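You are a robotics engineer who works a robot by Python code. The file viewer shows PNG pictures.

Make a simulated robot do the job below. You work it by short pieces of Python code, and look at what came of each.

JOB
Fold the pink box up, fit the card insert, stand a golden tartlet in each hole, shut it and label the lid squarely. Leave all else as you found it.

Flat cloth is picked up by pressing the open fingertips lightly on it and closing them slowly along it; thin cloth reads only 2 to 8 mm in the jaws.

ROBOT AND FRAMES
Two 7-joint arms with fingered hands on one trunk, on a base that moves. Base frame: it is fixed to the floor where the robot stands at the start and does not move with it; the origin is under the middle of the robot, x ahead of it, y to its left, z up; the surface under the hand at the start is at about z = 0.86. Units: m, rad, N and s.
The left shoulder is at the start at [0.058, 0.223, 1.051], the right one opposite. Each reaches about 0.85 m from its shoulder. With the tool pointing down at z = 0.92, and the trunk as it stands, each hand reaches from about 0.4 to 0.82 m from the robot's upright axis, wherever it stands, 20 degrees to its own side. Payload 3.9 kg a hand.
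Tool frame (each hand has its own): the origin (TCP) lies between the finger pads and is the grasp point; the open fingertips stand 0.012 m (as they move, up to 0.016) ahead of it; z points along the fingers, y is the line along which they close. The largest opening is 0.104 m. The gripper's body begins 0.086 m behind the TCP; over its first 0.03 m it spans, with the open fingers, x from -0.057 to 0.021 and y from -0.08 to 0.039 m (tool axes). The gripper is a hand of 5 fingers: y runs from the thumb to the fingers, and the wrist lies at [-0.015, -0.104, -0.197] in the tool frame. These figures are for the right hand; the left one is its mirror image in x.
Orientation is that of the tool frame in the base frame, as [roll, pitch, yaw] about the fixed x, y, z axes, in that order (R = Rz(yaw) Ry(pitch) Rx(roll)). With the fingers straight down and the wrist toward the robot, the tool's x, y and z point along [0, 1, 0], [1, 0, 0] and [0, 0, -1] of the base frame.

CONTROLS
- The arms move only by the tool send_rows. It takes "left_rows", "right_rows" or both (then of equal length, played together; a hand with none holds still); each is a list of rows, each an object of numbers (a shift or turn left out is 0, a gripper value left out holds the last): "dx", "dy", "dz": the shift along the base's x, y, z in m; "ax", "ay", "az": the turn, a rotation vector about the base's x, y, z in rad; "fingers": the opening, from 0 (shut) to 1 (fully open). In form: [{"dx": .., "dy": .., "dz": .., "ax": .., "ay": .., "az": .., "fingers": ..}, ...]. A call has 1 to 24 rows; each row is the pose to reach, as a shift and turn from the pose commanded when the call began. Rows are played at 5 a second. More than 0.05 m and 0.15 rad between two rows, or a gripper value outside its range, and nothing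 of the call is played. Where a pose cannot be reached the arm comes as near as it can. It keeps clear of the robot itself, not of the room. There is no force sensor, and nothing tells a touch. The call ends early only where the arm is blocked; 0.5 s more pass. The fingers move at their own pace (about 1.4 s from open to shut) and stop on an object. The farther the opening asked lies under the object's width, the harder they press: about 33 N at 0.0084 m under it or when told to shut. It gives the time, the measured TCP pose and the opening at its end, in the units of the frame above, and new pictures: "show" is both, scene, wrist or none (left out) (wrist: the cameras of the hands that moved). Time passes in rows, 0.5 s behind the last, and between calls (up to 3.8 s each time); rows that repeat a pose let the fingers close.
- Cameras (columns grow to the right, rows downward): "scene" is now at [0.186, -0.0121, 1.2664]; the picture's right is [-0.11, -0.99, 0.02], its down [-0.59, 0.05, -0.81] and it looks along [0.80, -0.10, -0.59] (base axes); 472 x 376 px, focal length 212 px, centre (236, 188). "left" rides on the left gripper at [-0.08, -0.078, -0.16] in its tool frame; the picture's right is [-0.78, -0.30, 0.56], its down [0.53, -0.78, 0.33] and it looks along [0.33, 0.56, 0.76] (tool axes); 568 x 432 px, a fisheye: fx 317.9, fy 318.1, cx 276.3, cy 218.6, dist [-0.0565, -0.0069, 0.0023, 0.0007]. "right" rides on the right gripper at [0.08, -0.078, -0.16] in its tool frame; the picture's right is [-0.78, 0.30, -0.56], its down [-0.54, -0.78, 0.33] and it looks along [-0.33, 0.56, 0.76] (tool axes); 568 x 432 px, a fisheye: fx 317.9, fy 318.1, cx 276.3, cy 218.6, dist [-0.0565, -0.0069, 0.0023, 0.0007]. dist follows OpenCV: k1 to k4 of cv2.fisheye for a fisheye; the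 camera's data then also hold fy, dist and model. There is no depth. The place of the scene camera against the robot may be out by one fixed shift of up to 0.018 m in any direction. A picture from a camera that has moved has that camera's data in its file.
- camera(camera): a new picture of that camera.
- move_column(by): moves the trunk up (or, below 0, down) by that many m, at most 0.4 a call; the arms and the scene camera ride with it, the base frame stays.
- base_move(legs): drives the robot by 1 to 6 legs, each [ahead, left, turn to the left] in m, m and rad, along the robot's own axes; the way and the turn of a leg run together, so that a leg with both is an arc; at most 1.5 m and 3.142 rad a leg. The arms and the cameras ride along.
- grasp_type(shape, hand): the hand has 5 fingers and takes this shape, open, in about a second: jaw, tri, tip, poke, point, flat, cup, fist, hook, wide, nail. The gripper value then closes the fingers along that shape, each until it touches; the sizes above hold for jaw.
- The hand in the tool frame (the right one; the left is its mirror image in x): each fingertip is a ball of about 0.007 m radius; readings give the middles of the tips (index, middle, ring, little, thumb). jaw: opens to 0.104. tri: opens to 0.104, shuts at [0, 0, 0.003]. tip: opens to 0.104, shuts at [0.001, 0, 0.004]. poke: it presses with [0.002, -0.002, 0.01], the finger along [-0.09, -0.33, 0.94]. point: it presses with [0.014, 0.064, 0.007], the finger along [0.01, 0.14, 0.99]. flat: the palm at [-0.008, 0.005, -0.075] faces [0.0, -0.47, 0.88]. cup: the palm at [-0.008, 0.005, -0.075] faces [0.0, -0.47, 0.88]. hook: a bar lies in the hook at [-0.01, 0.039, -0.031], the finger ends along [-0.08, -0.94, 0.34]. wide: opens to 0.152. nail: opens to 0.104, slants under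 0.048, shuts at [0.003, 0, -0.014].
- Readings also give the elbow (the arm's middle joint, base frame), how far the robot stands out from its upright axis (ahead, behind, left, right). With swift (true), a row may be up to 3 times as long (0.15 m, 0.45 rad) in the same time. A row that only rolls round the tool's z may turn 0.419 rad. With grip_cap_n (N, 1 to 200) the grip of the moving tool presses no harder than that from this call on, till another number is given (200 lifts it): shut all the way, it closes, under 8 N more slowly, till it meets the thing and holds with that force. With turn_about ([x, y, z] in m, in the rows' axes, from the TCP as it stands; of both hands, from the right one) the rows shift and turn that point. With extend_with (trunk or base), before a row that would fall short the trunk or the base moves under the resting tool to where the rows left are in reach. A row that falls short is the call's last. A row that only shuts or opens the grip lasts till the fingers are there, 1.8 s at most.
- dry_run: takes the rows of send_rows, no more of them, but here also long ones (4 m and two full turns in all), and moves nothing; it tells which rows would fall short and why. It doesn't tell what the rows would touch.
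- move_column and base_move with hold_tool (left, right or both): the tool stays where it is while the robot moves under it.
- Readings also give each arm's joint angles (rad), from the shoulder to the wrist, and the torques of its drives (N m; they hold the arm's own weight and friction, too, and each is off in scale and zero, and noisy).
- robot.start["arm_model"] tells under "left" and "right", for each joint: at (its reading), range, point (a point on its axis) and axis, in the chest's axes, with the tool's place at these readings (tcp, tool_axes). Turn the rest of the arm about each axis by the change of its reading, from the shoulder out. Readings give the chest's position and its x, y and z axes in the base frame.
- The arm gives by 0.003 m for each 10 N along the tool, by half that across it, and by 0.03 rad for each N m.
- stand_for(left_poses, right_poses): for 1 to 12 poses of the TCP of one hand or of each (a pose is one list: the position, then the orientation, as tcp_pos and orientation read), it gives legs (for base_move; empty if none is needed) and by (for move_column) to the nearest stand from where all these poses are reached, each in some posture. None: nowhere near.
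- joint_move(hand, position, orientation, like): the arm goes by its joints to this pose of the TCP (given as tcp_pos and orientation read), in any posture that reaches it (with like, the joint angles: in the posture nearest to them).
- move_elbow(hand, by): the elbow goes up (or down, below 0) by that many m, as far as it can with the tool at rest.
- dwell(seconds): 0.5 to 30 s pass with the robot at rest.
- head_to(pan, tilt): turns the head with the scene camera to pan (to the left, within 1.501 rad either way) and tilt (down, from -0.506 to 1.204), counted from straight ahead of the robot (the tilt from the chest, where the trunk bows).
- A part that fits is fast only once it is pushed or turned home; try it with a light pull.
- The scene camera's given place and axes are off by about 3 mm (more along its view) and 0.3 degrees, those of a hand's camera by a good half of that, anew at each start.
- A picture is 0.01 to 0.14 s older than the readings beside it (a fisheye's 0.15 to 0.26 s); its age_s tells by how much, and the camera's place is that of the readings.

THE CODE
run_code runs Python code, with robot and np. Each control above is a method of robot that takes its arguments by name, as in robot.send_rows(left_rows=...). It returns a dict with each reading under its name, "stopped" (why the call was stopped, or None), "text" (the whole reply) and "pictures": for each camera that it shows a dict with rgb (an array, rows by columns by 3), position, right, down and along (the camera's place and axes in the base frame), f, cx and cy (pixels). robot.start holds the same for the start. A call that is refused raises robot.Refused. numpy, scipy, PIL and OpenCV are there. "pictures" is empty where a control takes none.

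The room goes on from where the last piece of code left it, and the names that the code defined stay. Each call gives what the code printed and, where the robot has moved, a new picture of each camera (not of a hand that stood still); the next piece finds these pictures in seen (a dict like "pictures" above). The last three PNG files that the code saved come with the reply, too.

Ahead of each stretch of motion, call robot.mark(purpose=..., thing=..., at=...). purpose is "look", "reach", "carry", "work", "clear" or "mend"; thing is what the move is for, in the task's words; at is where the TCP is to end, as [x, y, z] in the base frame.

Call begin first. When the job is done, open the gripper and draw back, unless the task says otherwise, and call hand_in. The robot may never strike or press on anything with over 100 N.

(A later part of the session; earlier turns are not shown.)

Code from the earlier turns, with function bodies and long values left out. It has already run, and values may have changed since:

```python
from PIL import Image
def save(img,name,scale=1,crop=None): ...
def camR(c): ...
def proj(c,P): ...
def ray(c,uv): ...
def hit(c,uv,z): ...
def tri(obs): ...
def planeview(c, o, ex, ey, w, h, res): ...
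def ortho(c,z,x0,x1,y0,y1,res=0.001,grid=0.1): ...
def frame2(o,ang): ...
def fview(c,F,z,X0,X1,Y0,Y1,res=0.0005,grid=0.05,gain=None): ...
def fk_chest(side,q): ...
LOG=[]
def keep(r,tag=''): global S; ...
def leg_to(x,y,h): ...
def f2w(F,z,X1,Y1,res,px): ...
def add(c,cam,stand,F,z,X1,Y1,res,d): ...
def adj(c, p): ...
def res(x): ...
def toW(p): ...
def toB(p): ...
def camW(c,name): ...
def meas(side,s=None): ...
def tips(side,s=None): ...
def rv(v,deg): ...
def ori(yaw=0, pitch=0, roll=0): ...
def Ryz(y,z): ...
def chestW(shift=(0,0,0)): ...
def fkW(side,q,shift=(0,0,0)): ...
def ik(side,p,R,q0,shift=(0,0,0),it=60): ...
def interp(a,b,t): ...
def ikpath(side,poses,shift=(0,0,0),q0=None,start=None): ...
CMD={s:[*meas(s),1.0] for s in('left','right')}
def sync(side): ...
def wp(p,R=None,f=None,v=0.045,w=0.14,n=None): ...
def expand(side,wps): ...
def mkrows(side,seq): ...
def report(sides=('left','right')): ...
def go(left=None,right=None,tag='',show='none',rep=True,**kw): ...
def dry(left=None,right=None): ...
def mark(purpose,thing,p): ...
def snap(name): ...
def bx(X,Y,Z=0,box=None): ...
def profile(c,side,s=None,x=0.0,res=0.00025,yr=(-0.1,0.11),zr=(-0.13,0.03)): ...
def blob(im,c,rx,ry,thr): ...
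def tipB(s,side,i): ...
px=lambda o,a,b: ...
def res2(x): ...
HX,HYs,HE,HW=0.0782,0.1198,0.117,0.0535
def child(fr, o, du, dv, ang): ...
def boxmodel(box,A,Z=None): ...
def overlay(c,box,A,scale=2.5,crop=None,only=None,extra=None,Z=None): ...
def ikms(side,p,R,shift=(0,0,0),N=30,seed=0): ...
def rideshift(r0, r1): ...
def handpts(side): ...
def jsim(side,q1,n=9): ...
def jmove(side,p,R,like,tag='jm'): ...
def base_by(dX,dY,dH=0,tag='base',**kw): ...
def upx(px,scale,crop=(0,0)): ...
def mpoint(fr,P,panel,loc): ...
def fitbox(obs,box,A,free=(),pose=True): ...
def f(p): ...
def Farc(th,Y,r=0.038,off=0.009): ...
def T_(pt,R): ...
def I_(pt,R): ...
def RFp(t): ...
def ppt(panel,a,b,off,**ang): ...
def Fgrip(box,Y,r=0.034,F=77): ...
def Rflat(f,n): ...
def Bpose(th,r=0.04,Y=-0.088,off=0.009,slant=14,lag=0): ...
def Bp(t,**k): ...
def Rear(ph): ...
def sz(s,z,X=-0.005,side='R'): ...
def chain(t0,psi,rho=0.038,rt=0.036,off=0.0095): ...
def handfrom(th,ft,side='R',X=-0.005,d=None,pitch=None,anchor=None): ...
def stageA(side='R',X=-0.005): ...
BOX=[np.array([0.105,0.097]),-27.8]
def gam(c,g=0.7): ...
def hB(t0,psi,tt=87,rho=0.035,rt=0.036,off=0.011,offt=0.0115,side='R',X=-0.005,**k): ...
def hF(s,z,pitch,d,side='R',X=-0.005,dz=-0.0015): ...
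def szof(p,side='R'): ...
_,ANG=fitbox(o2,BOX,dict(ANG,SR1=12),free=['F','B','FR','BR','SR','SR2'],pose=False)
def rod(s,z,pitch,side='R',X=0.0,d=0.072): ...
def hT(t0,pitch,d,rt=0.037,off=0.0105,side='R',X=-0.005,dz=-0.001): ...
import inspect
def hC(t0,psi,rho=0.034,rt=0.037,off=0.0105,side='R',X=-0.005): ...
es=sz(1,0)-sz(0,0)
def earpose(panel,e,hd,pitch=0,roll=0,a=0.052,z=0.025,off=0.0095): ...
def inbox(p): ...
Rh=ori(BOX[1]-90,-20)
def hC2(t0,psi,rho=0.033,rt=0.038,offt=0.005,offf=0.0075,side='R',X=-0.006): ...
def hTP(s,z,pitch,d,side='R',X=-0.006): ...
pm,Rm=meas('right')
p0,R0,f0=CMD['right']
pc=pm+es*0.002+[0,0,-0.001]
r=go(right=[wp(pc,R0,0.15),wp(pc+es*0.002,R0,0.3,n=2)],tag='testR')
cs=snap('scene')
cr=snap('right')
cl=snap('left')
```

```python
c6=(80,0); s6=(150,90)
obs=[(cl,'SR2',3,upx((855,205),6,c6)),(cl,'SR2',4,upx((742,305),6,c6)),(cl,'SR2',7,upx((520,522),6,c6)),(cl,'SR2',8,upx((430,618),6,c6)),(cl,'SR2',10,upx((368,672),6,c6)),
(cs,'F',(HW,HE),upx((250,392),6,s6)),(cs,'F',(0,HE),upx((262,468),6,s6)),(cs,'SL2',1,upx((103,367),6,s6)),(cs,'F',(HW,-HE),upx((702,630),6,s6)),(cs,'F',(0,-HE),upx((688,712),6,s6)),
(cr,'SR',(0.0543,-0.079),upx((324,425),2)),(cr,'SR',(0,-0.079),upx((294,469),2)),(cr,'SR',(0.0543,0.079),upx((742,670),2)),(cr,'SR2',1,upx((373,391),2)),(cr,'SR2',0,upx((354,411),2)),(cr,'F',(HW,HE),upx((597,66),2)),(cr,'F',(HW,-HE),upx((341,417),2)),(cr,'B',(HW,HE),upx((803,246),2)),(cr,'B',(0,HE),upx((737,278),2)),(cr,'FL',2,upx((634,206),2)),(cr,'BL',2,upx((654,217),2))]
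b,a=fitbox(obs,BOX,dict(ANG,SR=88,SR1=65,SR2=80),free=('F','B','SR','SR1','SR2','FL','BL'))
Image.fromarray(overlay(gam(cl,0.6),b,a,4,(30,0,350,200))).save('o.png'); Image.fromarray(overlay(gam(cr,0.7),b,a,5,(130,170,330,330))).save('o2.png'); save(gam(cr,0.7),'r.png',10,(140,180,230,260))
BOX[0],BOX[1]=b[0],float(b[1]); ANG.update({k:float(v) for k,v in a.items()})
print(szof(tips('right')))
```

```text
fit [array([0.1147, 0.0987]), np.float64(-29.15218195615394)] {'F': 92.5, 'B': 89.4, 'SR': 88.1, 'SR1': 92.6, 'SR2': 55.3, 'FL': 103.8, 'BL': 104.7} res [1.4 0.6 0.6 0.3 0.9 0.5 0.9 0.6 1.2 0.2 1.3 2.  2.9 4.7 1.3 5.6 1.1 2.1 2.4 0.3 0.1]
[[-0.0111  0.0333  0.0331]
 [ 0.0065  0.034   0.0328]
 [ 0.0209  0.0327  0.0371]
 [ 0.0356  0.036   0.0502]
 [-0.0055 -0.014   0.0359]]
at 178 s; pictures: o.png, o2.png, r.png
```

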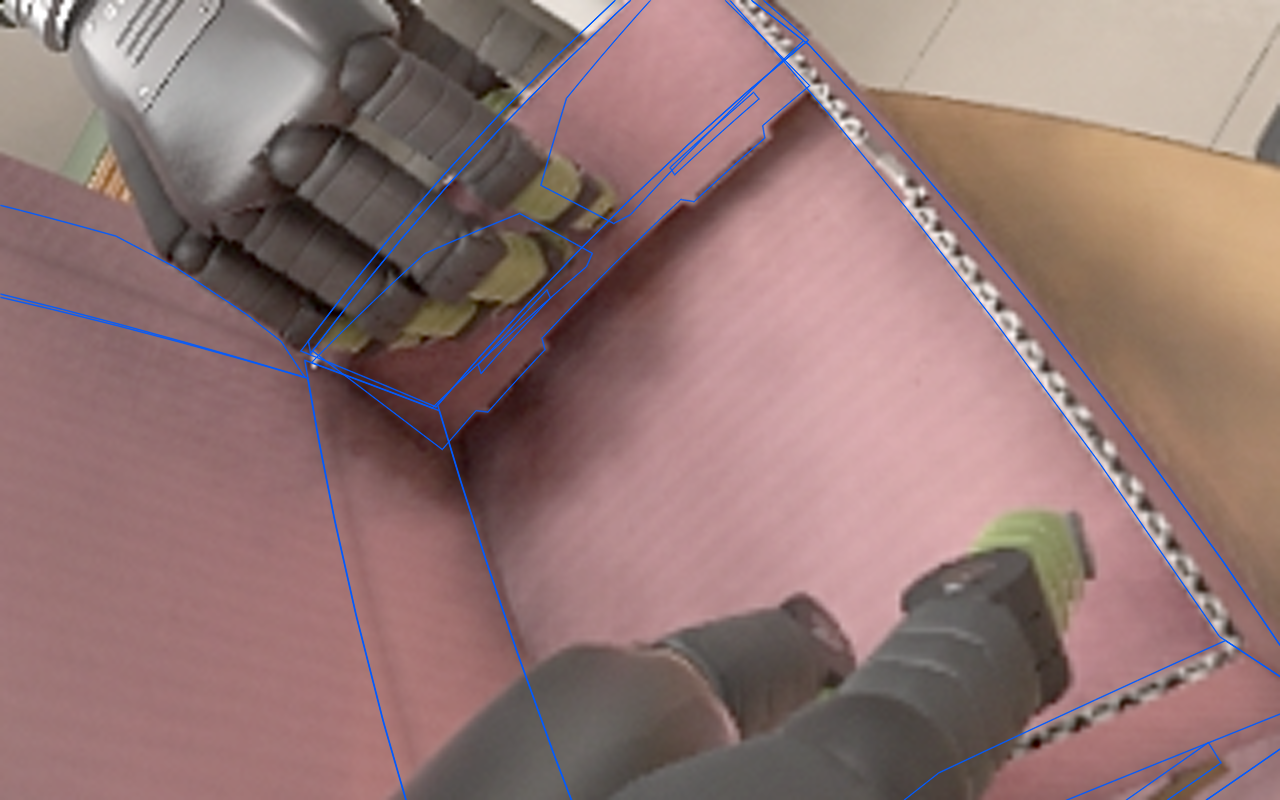

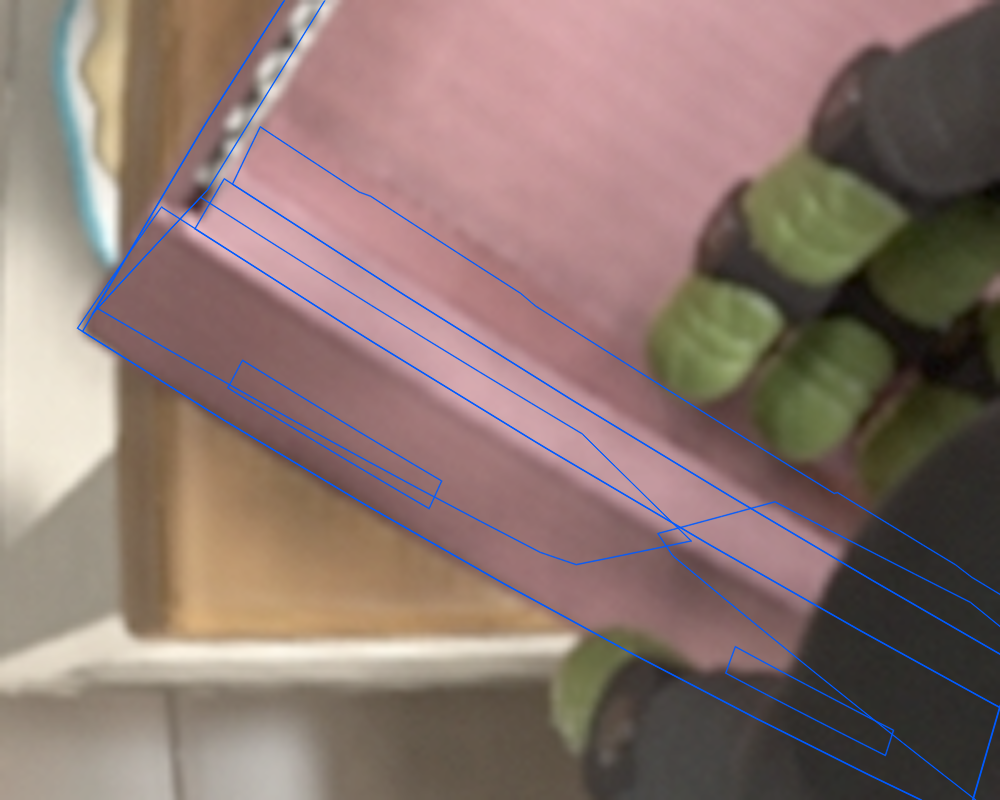

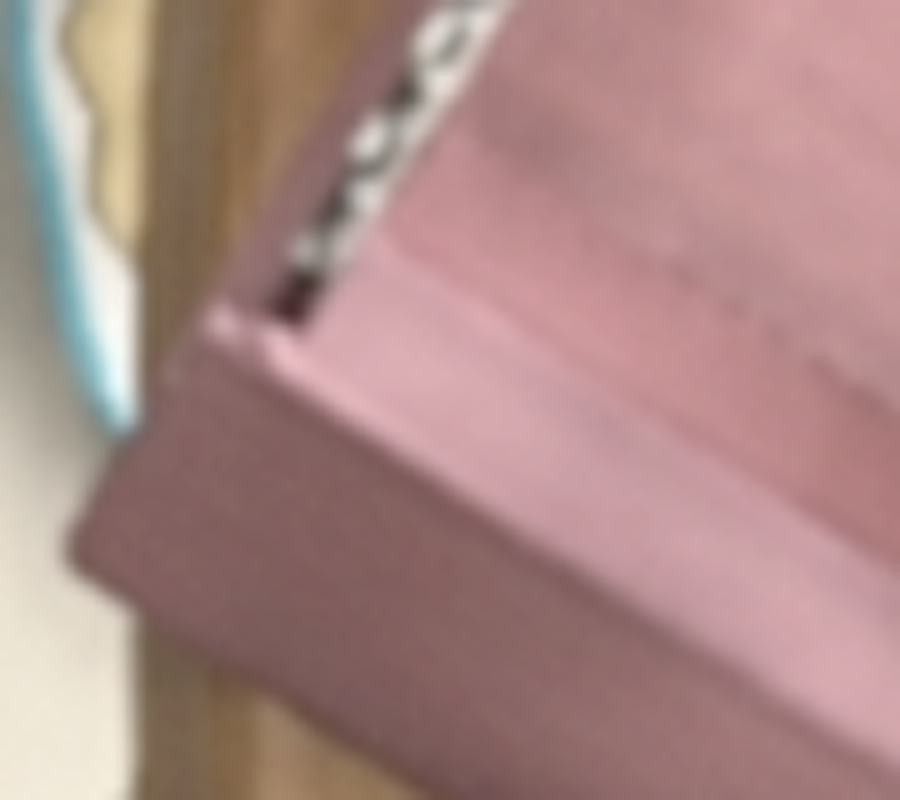

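```python
Rr=ori(BOX[1]+90,10)
mark('mend','right inner wall of the pink box',sz(0.004,0.025,0.006))
r=go(right=[wp(sz(0.009,0.030,0.003),ori(BOX[1]+90,3),0.26),wp(sz(0.005,0.026,0.006),Rr,0.16),wp(sz(0.0035,0.024,0.006),Rr,0.07),wp(sz(0.0035,0.023,0.006),Rr,0.0,n=2)],tag='pinchR',grip_cap_n=10)
print(szof(tips('right')))
cs=snap('scene'); cr=snap('right'); cl=snap('left')
save(gam(cr,0.7),'r.png',2); save(gam(cl,0.55),'l.png',10,(135,10,240,110))
def hookpose(pt,hd,pitch=-18):
    R=ori(hd,pitch); return wp(np.array(pt)-R@np.array([0.0094,0.047,-0.010])+[0,0,0.008],R,1.0)
hv=hookpose(sz(0.004,0.072,-0.056),BOX[1]-32); hp=hookpose(sz(0.004,0.045,-0.056),BOX[1]-32)
Lp=[wp(bx(-0.012,0.16,0.085),Rh,1.0),wp(bx(-0.06,0.04,0.11),ori(BOX[1]-58,-19),1.0),hv]
ikpath('left',[(w['p'],w['R']) for w in Lp+[hp]]); dry(left=Lp+[hp])
```

```text
pinchR rows 5 t 180.2
right tcp [ 0.0625 -0.0058  0.8871] meas-cmd mm [-0.8 -0.   2.9] rot deg [-0.2 -0.   0.4] w 0.0187 q [0.89, 0.684, -0.794, 1.969, 1.189, -1.159, -0.112] elbow [-0.16 -0.35  0.96]
   tips [[0.0653, 0.0113, 0.8854], [0.0808, 0.0045, 0.8875], [0.095, -0.0031, 0.8899], [0.1075, -0.013, 0.9016], [0.058, -0.0115, 0.8857]]
[[-0.0006  0.0194  0.0242]
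 [ 0.0163  0.021   0.0263]
 [ 0.0324  0.0213  0.0287]
 [ 0.0481  0.0187  0.0404]
 [ 0.0042 -0.0041  0.0245]]
left err 0.000 margin 0.46 q [ 1.8   0.4  -1.76  0.94  2.06 -1.55 -1.56] elbow [-0.06  0.4   1.17] wrist [0.21 0.26 1.17]
left err 0.000 margin 0.51 q [ 1.96  0.54 -1.82  1.56  2.01 -1.22 -0.57] elbow [-0.09  0.44  1.21] wrist [0.1  0.2  1.19]
left err 0.000 margin 0.57 q [ 2.09  0.36 -1.94  1.94  1.76 -0.95  0.45] elbow [-0.08  0.39  1.26] wrist [-0.03  0.1   1.17]
left err 0.000 margin 0.57 q [ 2.05  0.35 -1.98  1.95  1.69 -0.9   0.48] elbow [-0.08  0.38  1.24] wrist [-0.03  0.1   1.14]
every row is in reach
left fingertips at the last pose, as now bent (base frame): [[0.368, -0.211, 0.926], [0.385, -0.217, 0.918], [0.403, -0.218, 0.926], [0.422, -0.218, 0.942], [0.321, -0.222, 0.944]]
at 180 s; pictures: scene, right, r.png, l.png
```

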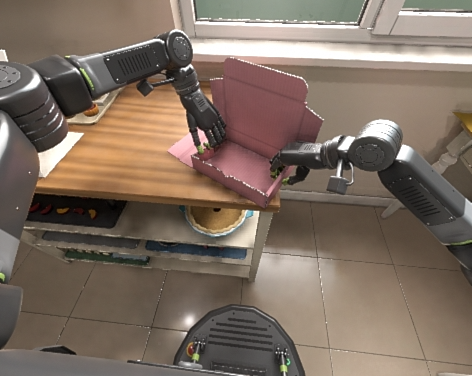

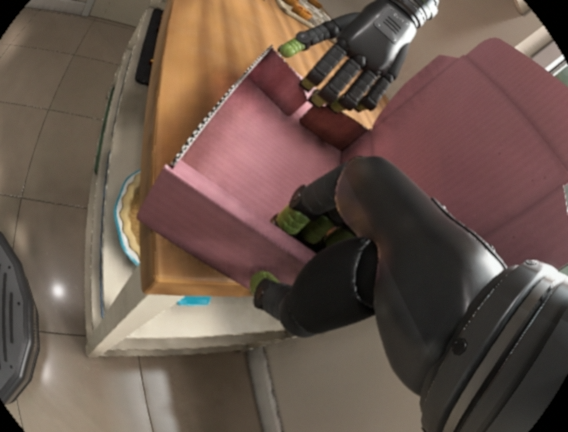

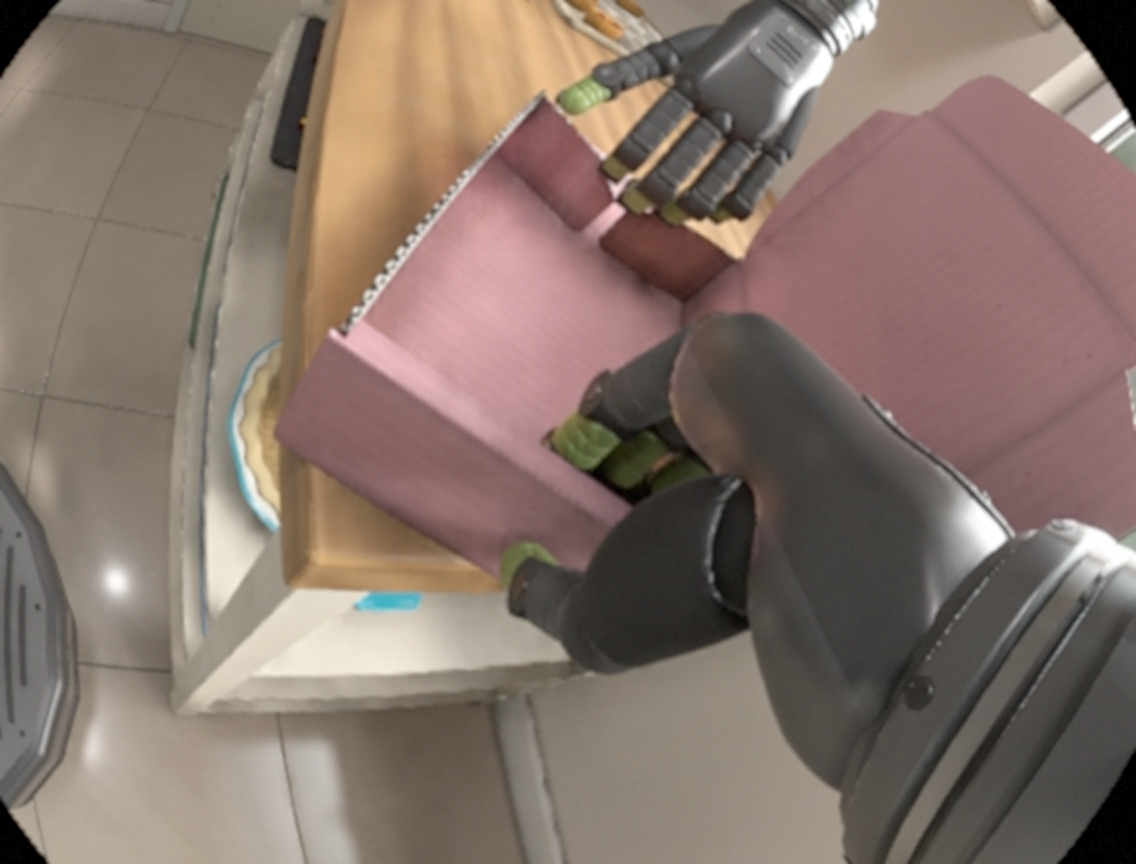

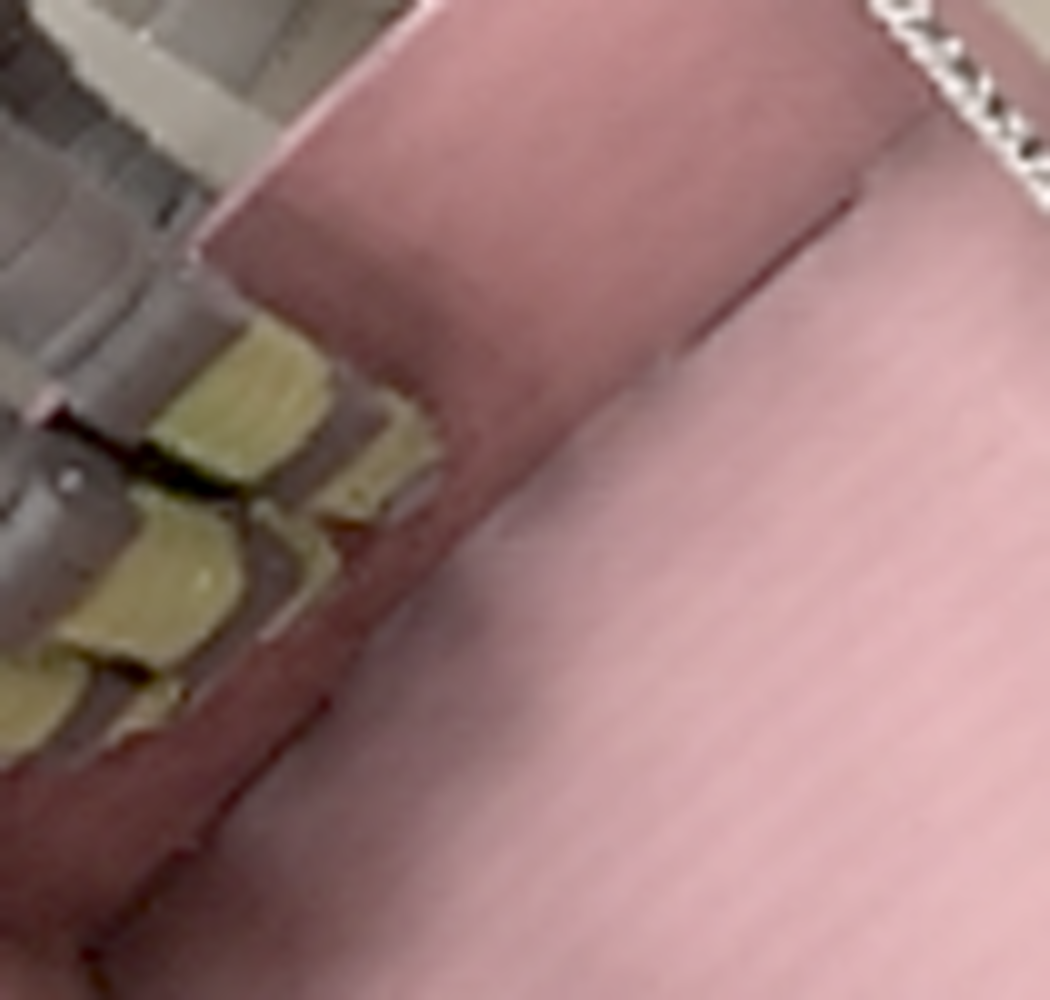

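```python
r=go(right=[wp(sz(0.0035,0.0245,0.006),Rr,0.0,n=2)],tag='pinchR2',grip_cap_n=18)
print(szof(tips('right')))
cs=snap('scene'); cr=snap('right'); cl=snap('left')
save(gam(cr,0.7),'r.png',2); save(gam(cl,0.55),'l.png',10,(135,10,240,110))
```

```text
pinchR2 rows 2 t 181.3
right tcp [ 0.0636 -0.0078  0.8866] meas-cmd mm [ 0.3 -2.   0.9] rot deg [-0.3 -0.1  0.5] w 0.0155 q [0.89, 0.684, -0.794, 1.969, 1.19, -1.159, -0.113] elbow [-0.17 -0.36  0.96]
   tips [[0.0655, 0.0074, 0.8861], [0.081, -0.0002, 0.8864], [0.0943, -0.0069, 0.8902], [0.1062, -0.0152, 0.9021], [0.0604, -0.0124, 0.8858]]
[[ 0.0015  0.0161  0.0249]
 [ 0.0187  0.017   0.0252]
 [ 0.0336  0.0176  0.029 ]
 [ 0.0481  0.0162  0.0409]
 [ 0.0067 -0.0037  0.0246]]
at 181 s; pictures: scene, r.png, l.png
```

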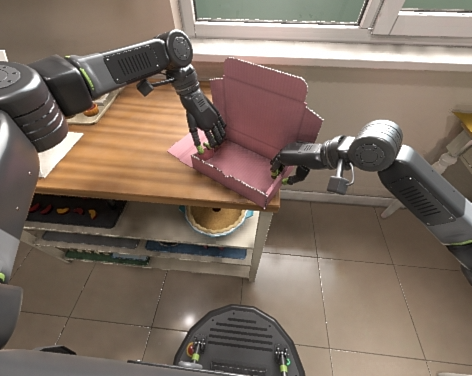

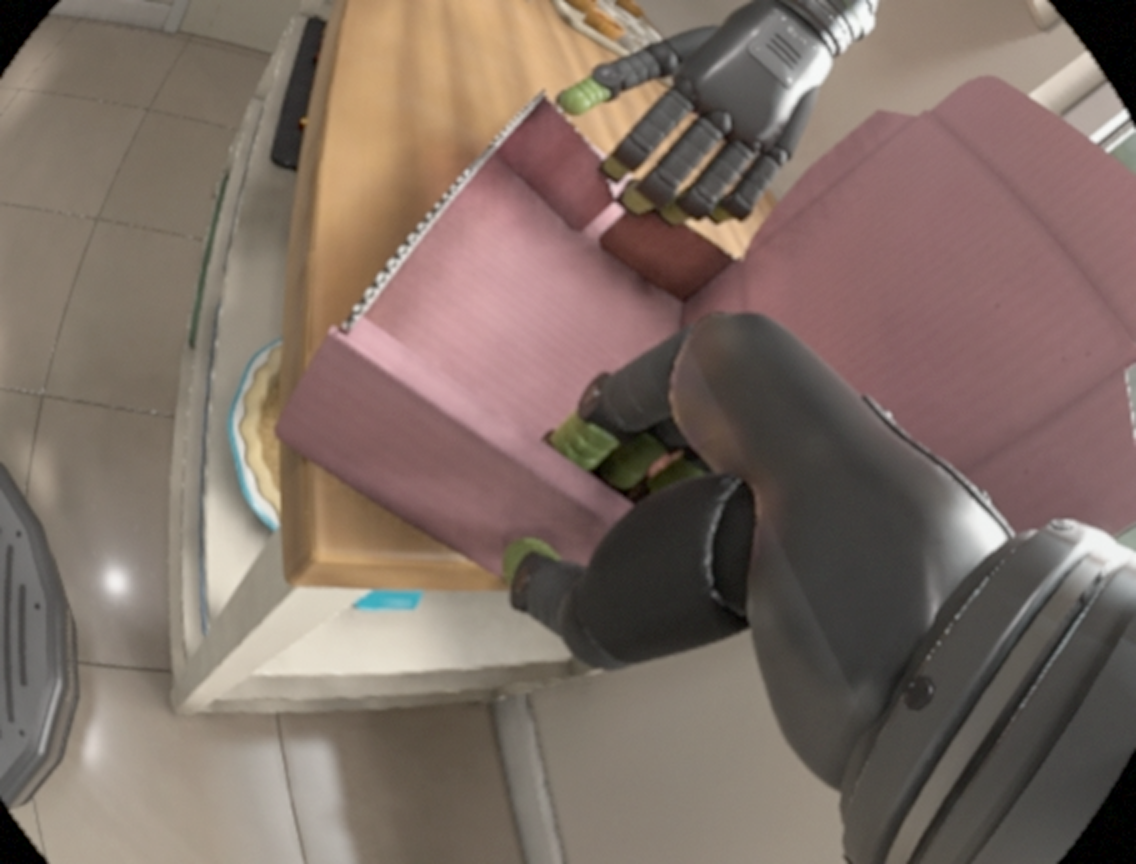

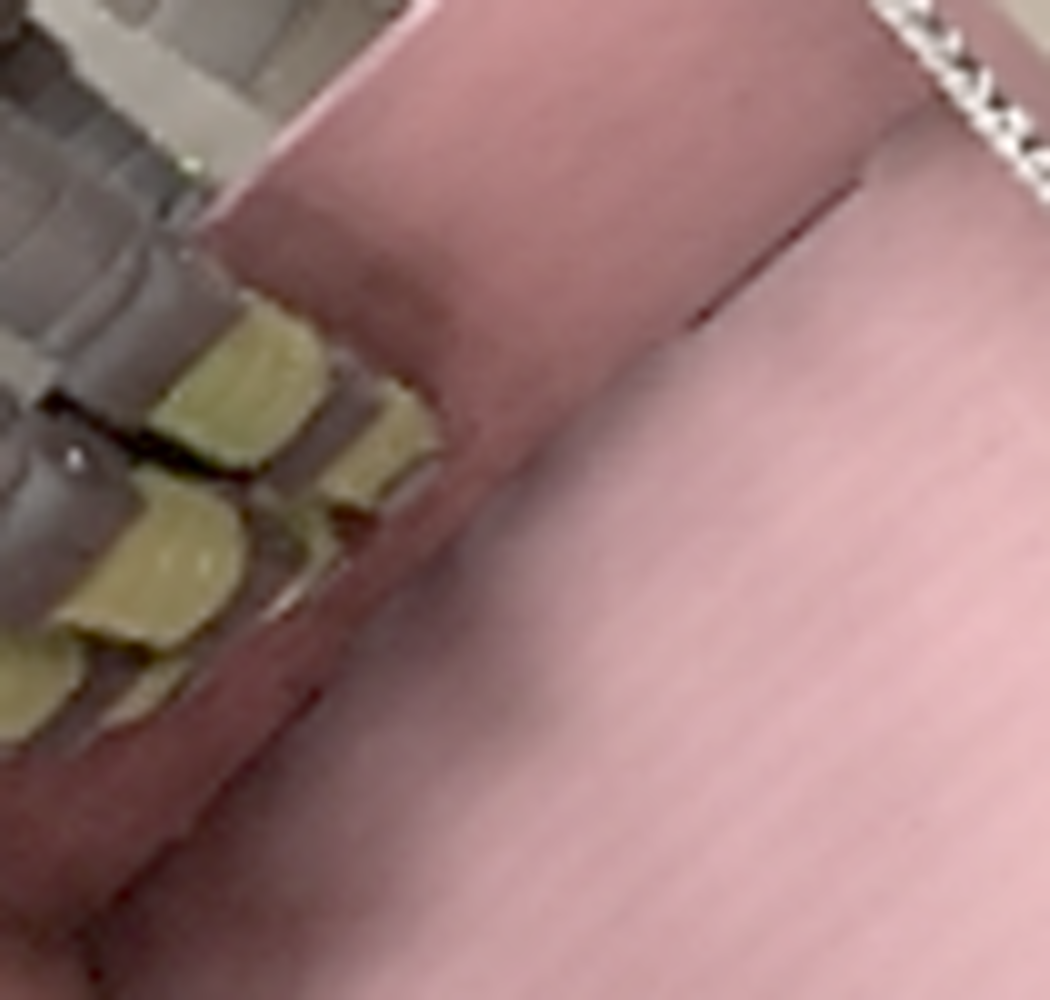

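```python
mark('work','top of the right wall of the pink box',hp['p'])
pl,Rl,fl=CMD['left']
r=go(left=[wp(pl,Rl,fl,n=2),wp(bx(-0.012,0.16,0.058),Rh,1.0)]+Lp,right=[wp(sz(0.0035,0.0245,0.006),Rr,0.0,n=2)],tag='Lover',grip_cap_n=28)
print(szof(tips('right'))); print(szof(tips('left')))
cs=snap('scene'); cr=snap('right'); cl=snap('left')
save(cs,'s.png',4,(150,50,370,240)); save(gam(cr,0.7),'r.png',2); save(gam(cl,0.6),'l.png',2.5)
```

```text
Lover rows 12 t 184.2
left tcp [-0.018   0.0652  0.9468] meas-cmd mm [3.9 3.  0.6] rot deg [ 0.  -0.2  0.1] w 0.0402 q [2.142, 0.365, -1.969, 1.953, 1.785, -0.92, 0.438] elbow [-0.08  0.39  1.26]
   tips [[-0.0064, 0.0289, 0.9526], [0.01, 0.0361, 0.9454], [0.023, 0.049, 0.9512], [0.0368, 0.0615, 0.9696], [-0.0339, -0.0102, 0.9707]]
right tcp [ 0.0665 -0.0063  0.8861] meas-cmd mm [ 3.3 -0.5  0.4] rot deg [-0.3  0.2  0.3] w 0.0118 q [0.897, 0.686, -0.791, 1.974, 1.194, -1.166, -0.106] elbow [-0.16 -0.35  0.95]
   tips [[0.0699, 0.0085, 0.884], [0.0823, -0.0001, 0.8852], [0.0961, -0.0079, 0.8887], [0.1089, -0.0163, 0.9016], [0.0628, -0.0103, 0.8845]]
[[ 0.0048  0.0192  0.0228]
 [ 0.0198  0.0177  0.024 ]
 [ 0.0357  0.0176  0.0275]
 [ 0.051   0.0165  0.0404]
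 [ 0.0078 -0.0007  0.0233]]
[[-0.0718 -0.0002  0.0914]
 [-0.0609  0.0141  0.0842]
 [-0.0558  0.0317  0.09  ]
 [-0.0499  0.0493  0.1084]
 [-0.0767 -0.0477  0.1095]]
at 184 s; pictures: scene, right, left, s.png, r.png, l.png
```

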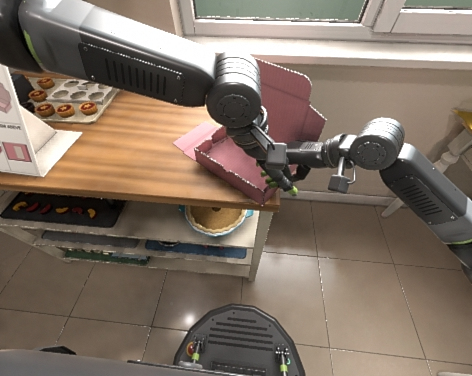

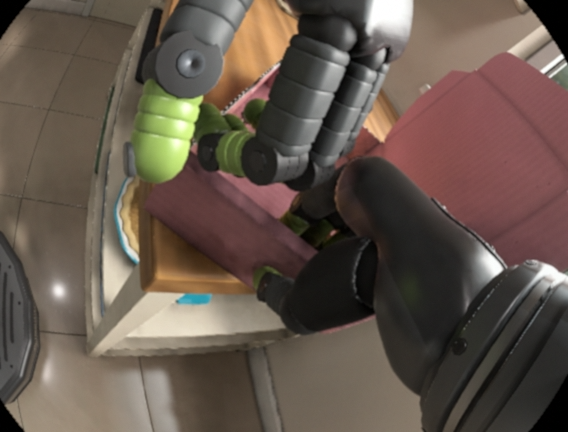

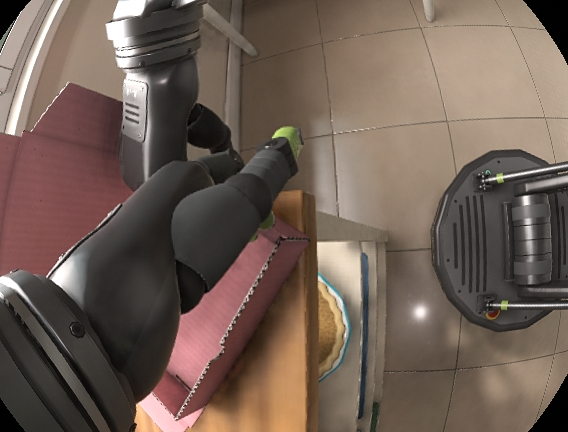

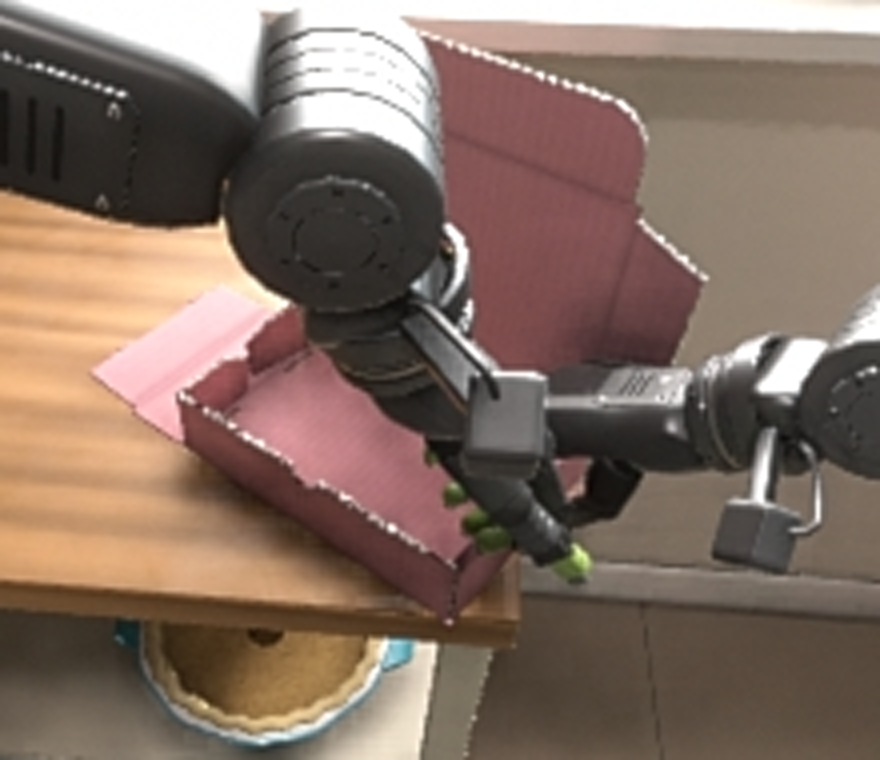

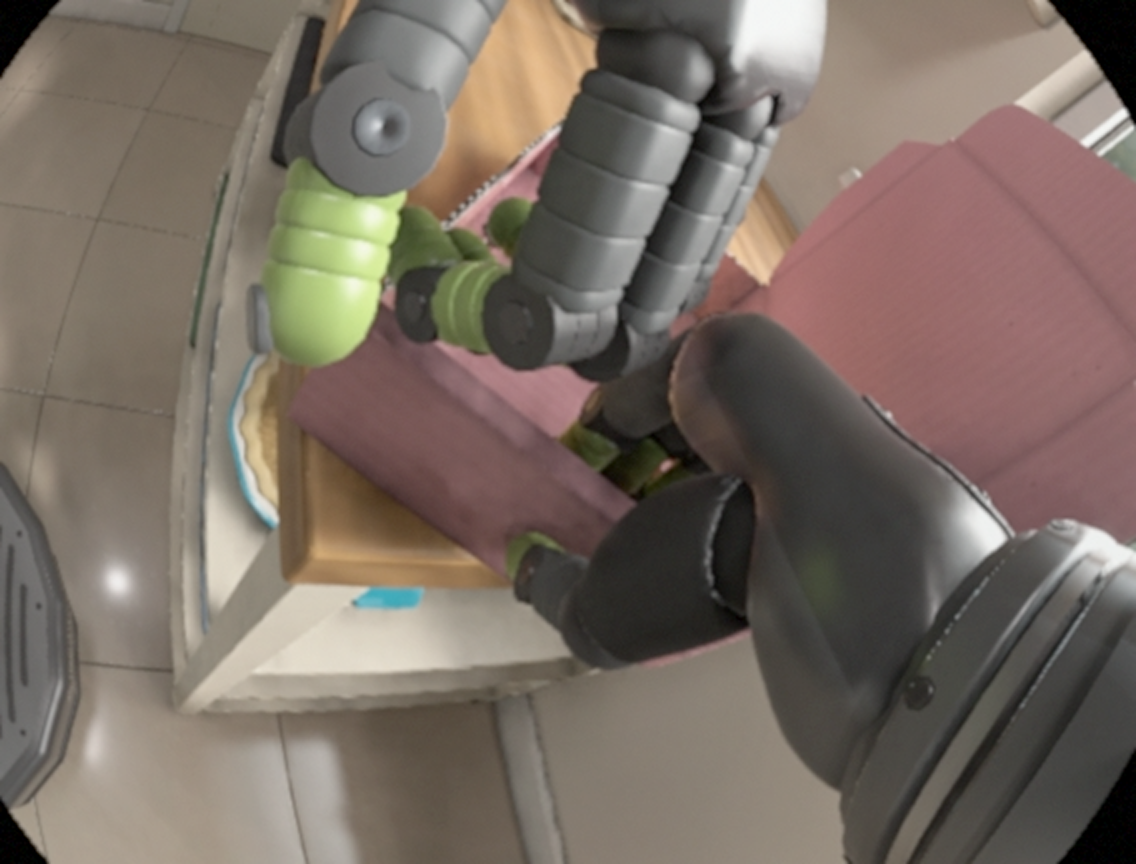

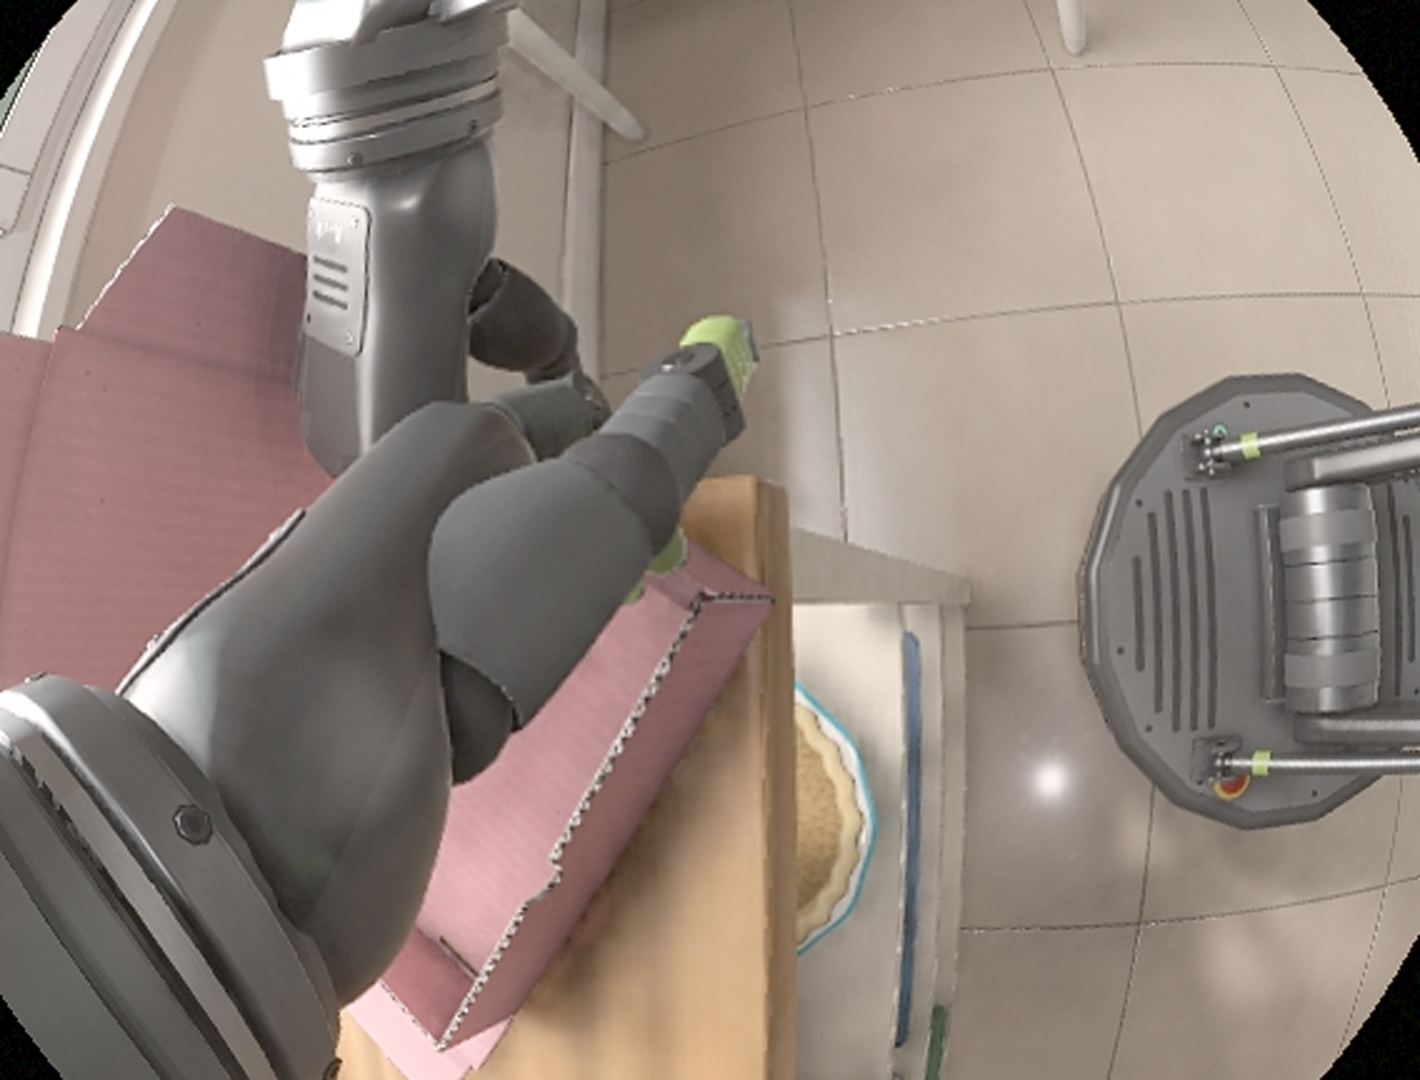

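```python
s4=(150,50)
obs=[(cl,'F',(HW,-HE),upx((700,601),2.5)),(cl,'F',(0,-HE),upx((773,601),2.5)),(cl,'F',(HW,HE),upx((440,1048),2.5)),(cl,'slot2',None,upx((458,957),2.5)),
(cs,'F',(HW,HE),upx((181,396),4,s4)),(cs,'F',(HW,-HE),upx((455,566),4,s4)),(cs,'F',(0,-HE),upx((450,620),4,s4)),(cs,'SL2',1,upx((92,372),4,s4)),(cs,'SL2',10,upx((218,287),4,s4)),(cs,'slot0',None,upx((296,364),4,s4)),
(cr,'SR',(0,-0.079),upx((290,412),2)),(cr,'B',(HW,HE),upx((767,286),2))]
b,a=fitbox(obs,BOX,dict(ANG,SR=90,SR1=90,SR2=90,FL=85,BL=80),free=('F','B','SL'))
BOX[0],BOX[1]=b[0],float(b[1]); ANG.update({k:float(v) for k,v in a.items()})
Image.fromarray(overlay(gam(cl,0.6),b,a,2.5)).save('o.png'); Image.fromarray(overlay(gam(cr,0.7),b,a,3,(100,60,440,360),only=['SR','SR1','F'])).save('o2.png'); Image.fromarray(overlay(cs,b,a,6,(150,90,320,220))).save('o3.png')
print(szof(tips('right'))); print(szof(tips('left')))
```

```text
fit [array([0.1289, 0.094 ]), np.float64(-34.56660746843991)] {'F': 91.6, 'B': 92.3, 'SL': -0.9} res [2.6 0.2 2.  1.5 2.  1.2 0.5 0.3 0.8 1.3 1.6 2.7]
[[-0.0002  0.0159  0.0228]
 [ 0.0149  0.0159  0.024 ]
 [ 0.0308  0.0173  0.0275]
 [ 0.0461  0.0176  0.0404]
 [ 0.0047 -0.0035  0.0233]]
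[[-0.0746 -0.0106  0.0914]
 [-0.0651  0.0046  0.0842]
 [-0.0617  0.0227  0.09  ]
 [-0.0575  0.0407  0.1084]
 [-0.075  -0.0583  0.1095]]
at 184 s; pictures: o.png, o2.png, o3.png
```

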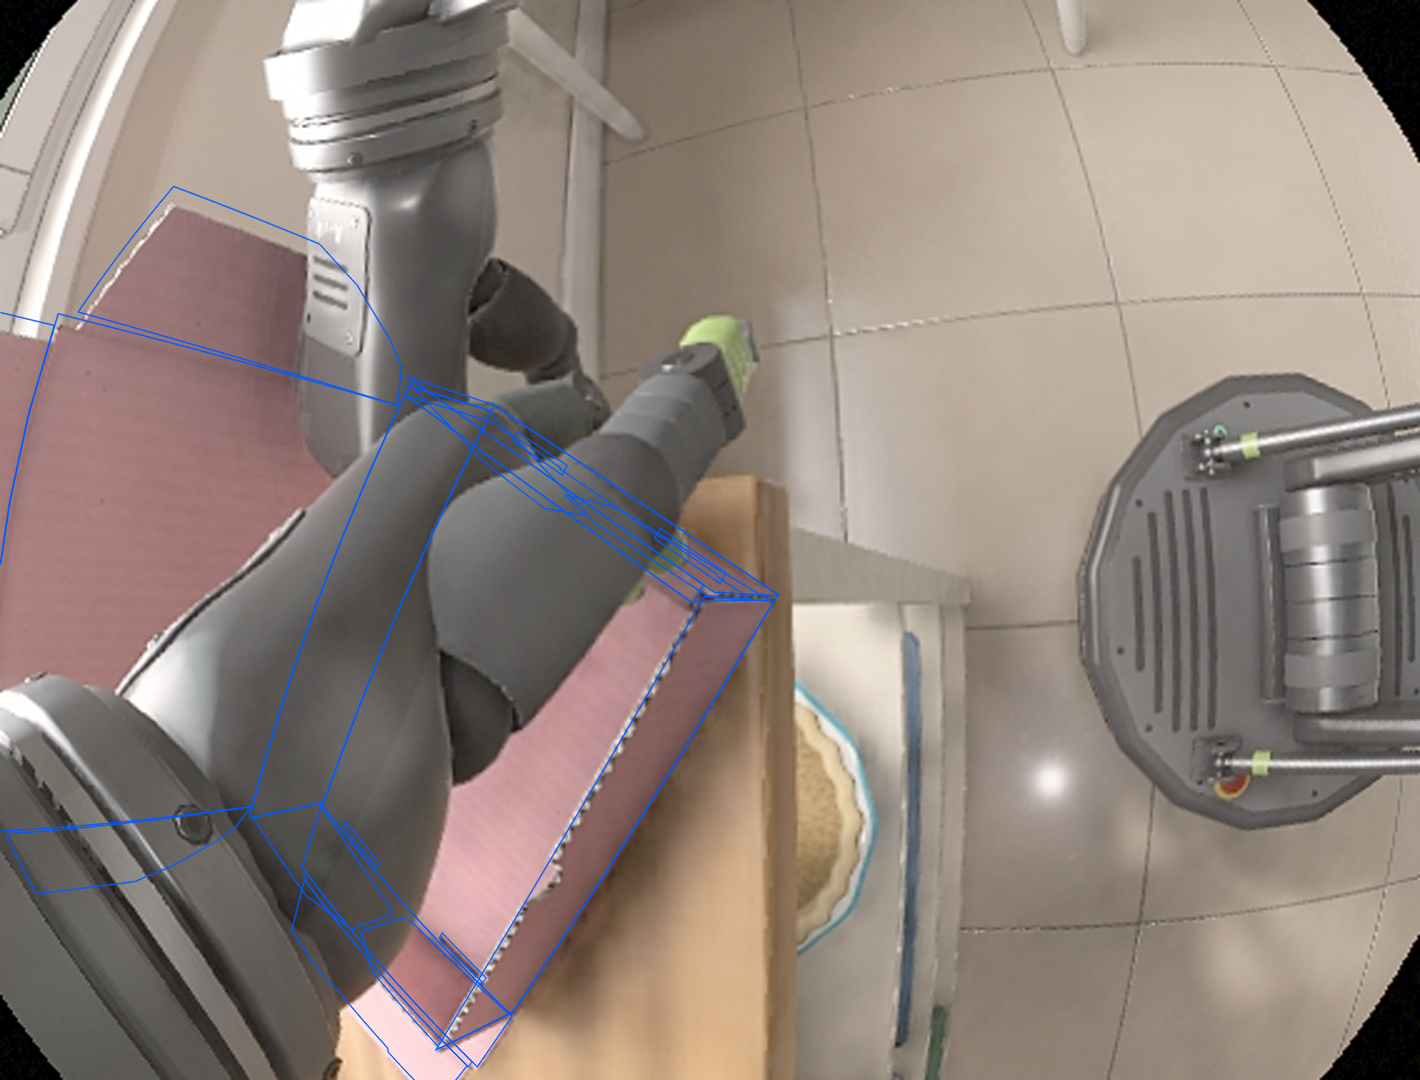

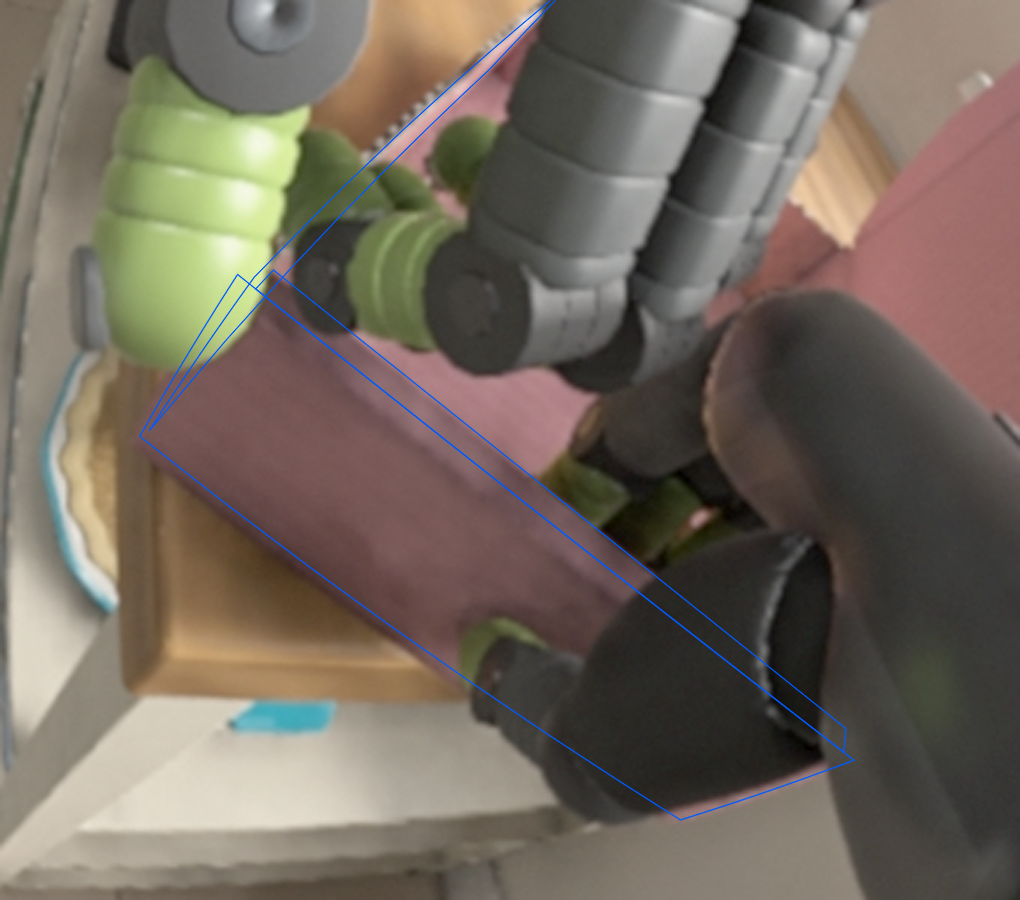

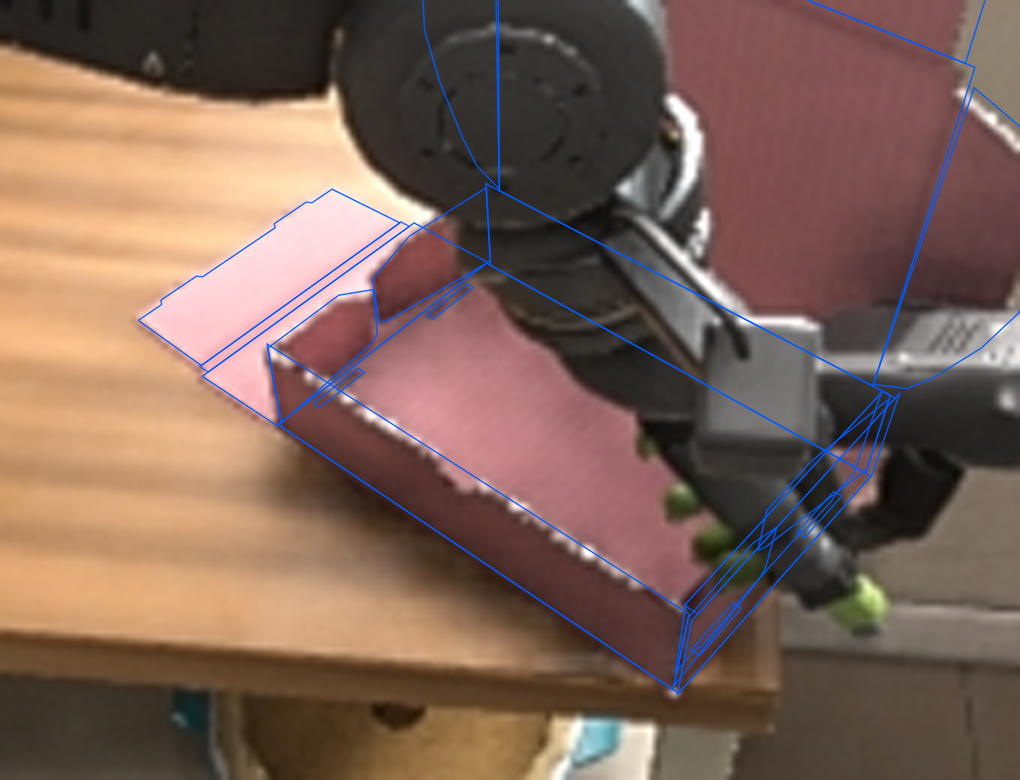

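```python
es=sz(1,0)-sz(0,0)
pl,Rl,fl=CMD['left']
r=go(left=[wp(pl+es*0.004+[0,0,-0.016],Rl,fl),wp(pl+es*0.005+[0,0,-0.035],Rl,fl,n=3)],tag='topR')
print(szof(tips('right'))); print(szof(tips('left'))); report()
cs=snap('scene'); cr=snap('right'); cl=snap('left')
save(cs,'s.png',6,(150,90,320,220)); save(gam(cr,0.7),'r.png',3,(100,60,440,360)); save(gam(cl,0.6),'l.png',2.5)
```

```text
topR rows 4 t 185.6
left tcp [-0.0152  0.0637  0.9215] meas-cmd mm [ 3.9 -2.7 10.3] rot deg [-1.3 -1.2 -0.2] w 0.0388 q [2.093, 0.363, -2.004, 1.967, 1.682, -0.859, 0.485] elbow [-0.08  0.39  1.25]
   tips [[-0.0039, 0.0274, 0.9283], [0.0105, 0.0389, 0.9262], [0.0257, 0.0473, 0.927], [0.0392, 0.0601, 0.9453], [-0.0319, -0.0111, 0.9468]]
[[-0.0019  0.0148  0.0238]
 [ 0.0156  0.0162  0.0243]
 [ 0.0314  0.0175  0.0279]
 [ 0.0467  0.0177  0.0409]
 [ 0.0053 -0.0033  0.0236]]
[[-0.0716 -0.0103  0.0671]
 [-0.0663  0.0072  0.065 ]
 [-0.0585  0.0228  0.0658]
 [-0.0547  0.041   0.0841]
 [-0.0728 -0.058   0.0856]]
left tcp [-0.0152  0.0637  0.9215] meas-cmd mm [ 3.9 -2.7 10.3] rot deg [-1.3 -1.2 -0.2] w 0.0388 q [2.093, 0.363, -2.004, 1.967, 1.682, -0.859, 0.485] elbow [-0.08  0.39  1.25]
   tips [[-0.0039, 0.0274, 0.9283], [0.0105, 0.0389, 0.9262], [0.0257, 0.0473, 0.927], [0.0392, 0.0601, 0.9453], [-0.0319, -0.0111, 0.9468]]
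right tcp [ 0.0672 -0.0064  0.8864] meas-cmd mm [ 3.9 -0.6  0.7] rot deg [-0.2 -0.   0.1] w 0.0111 q [0.895, 0.686, -0.789, 1.972, 1.19, -1.162, -0.105] elbow [-0.16 -0.35  0.95]
   tips [[0.0678, 0.0085, 0.885], [0.0829, -0.0002, 0.8855], [0.0967, -0.0081, 0.8891], [0.1095, -0.0166, 0.9021], [0.0634, -0.0104, 0.8848]]
at 186 s; pictures: scene, left, s.png, r.png, l.png
```

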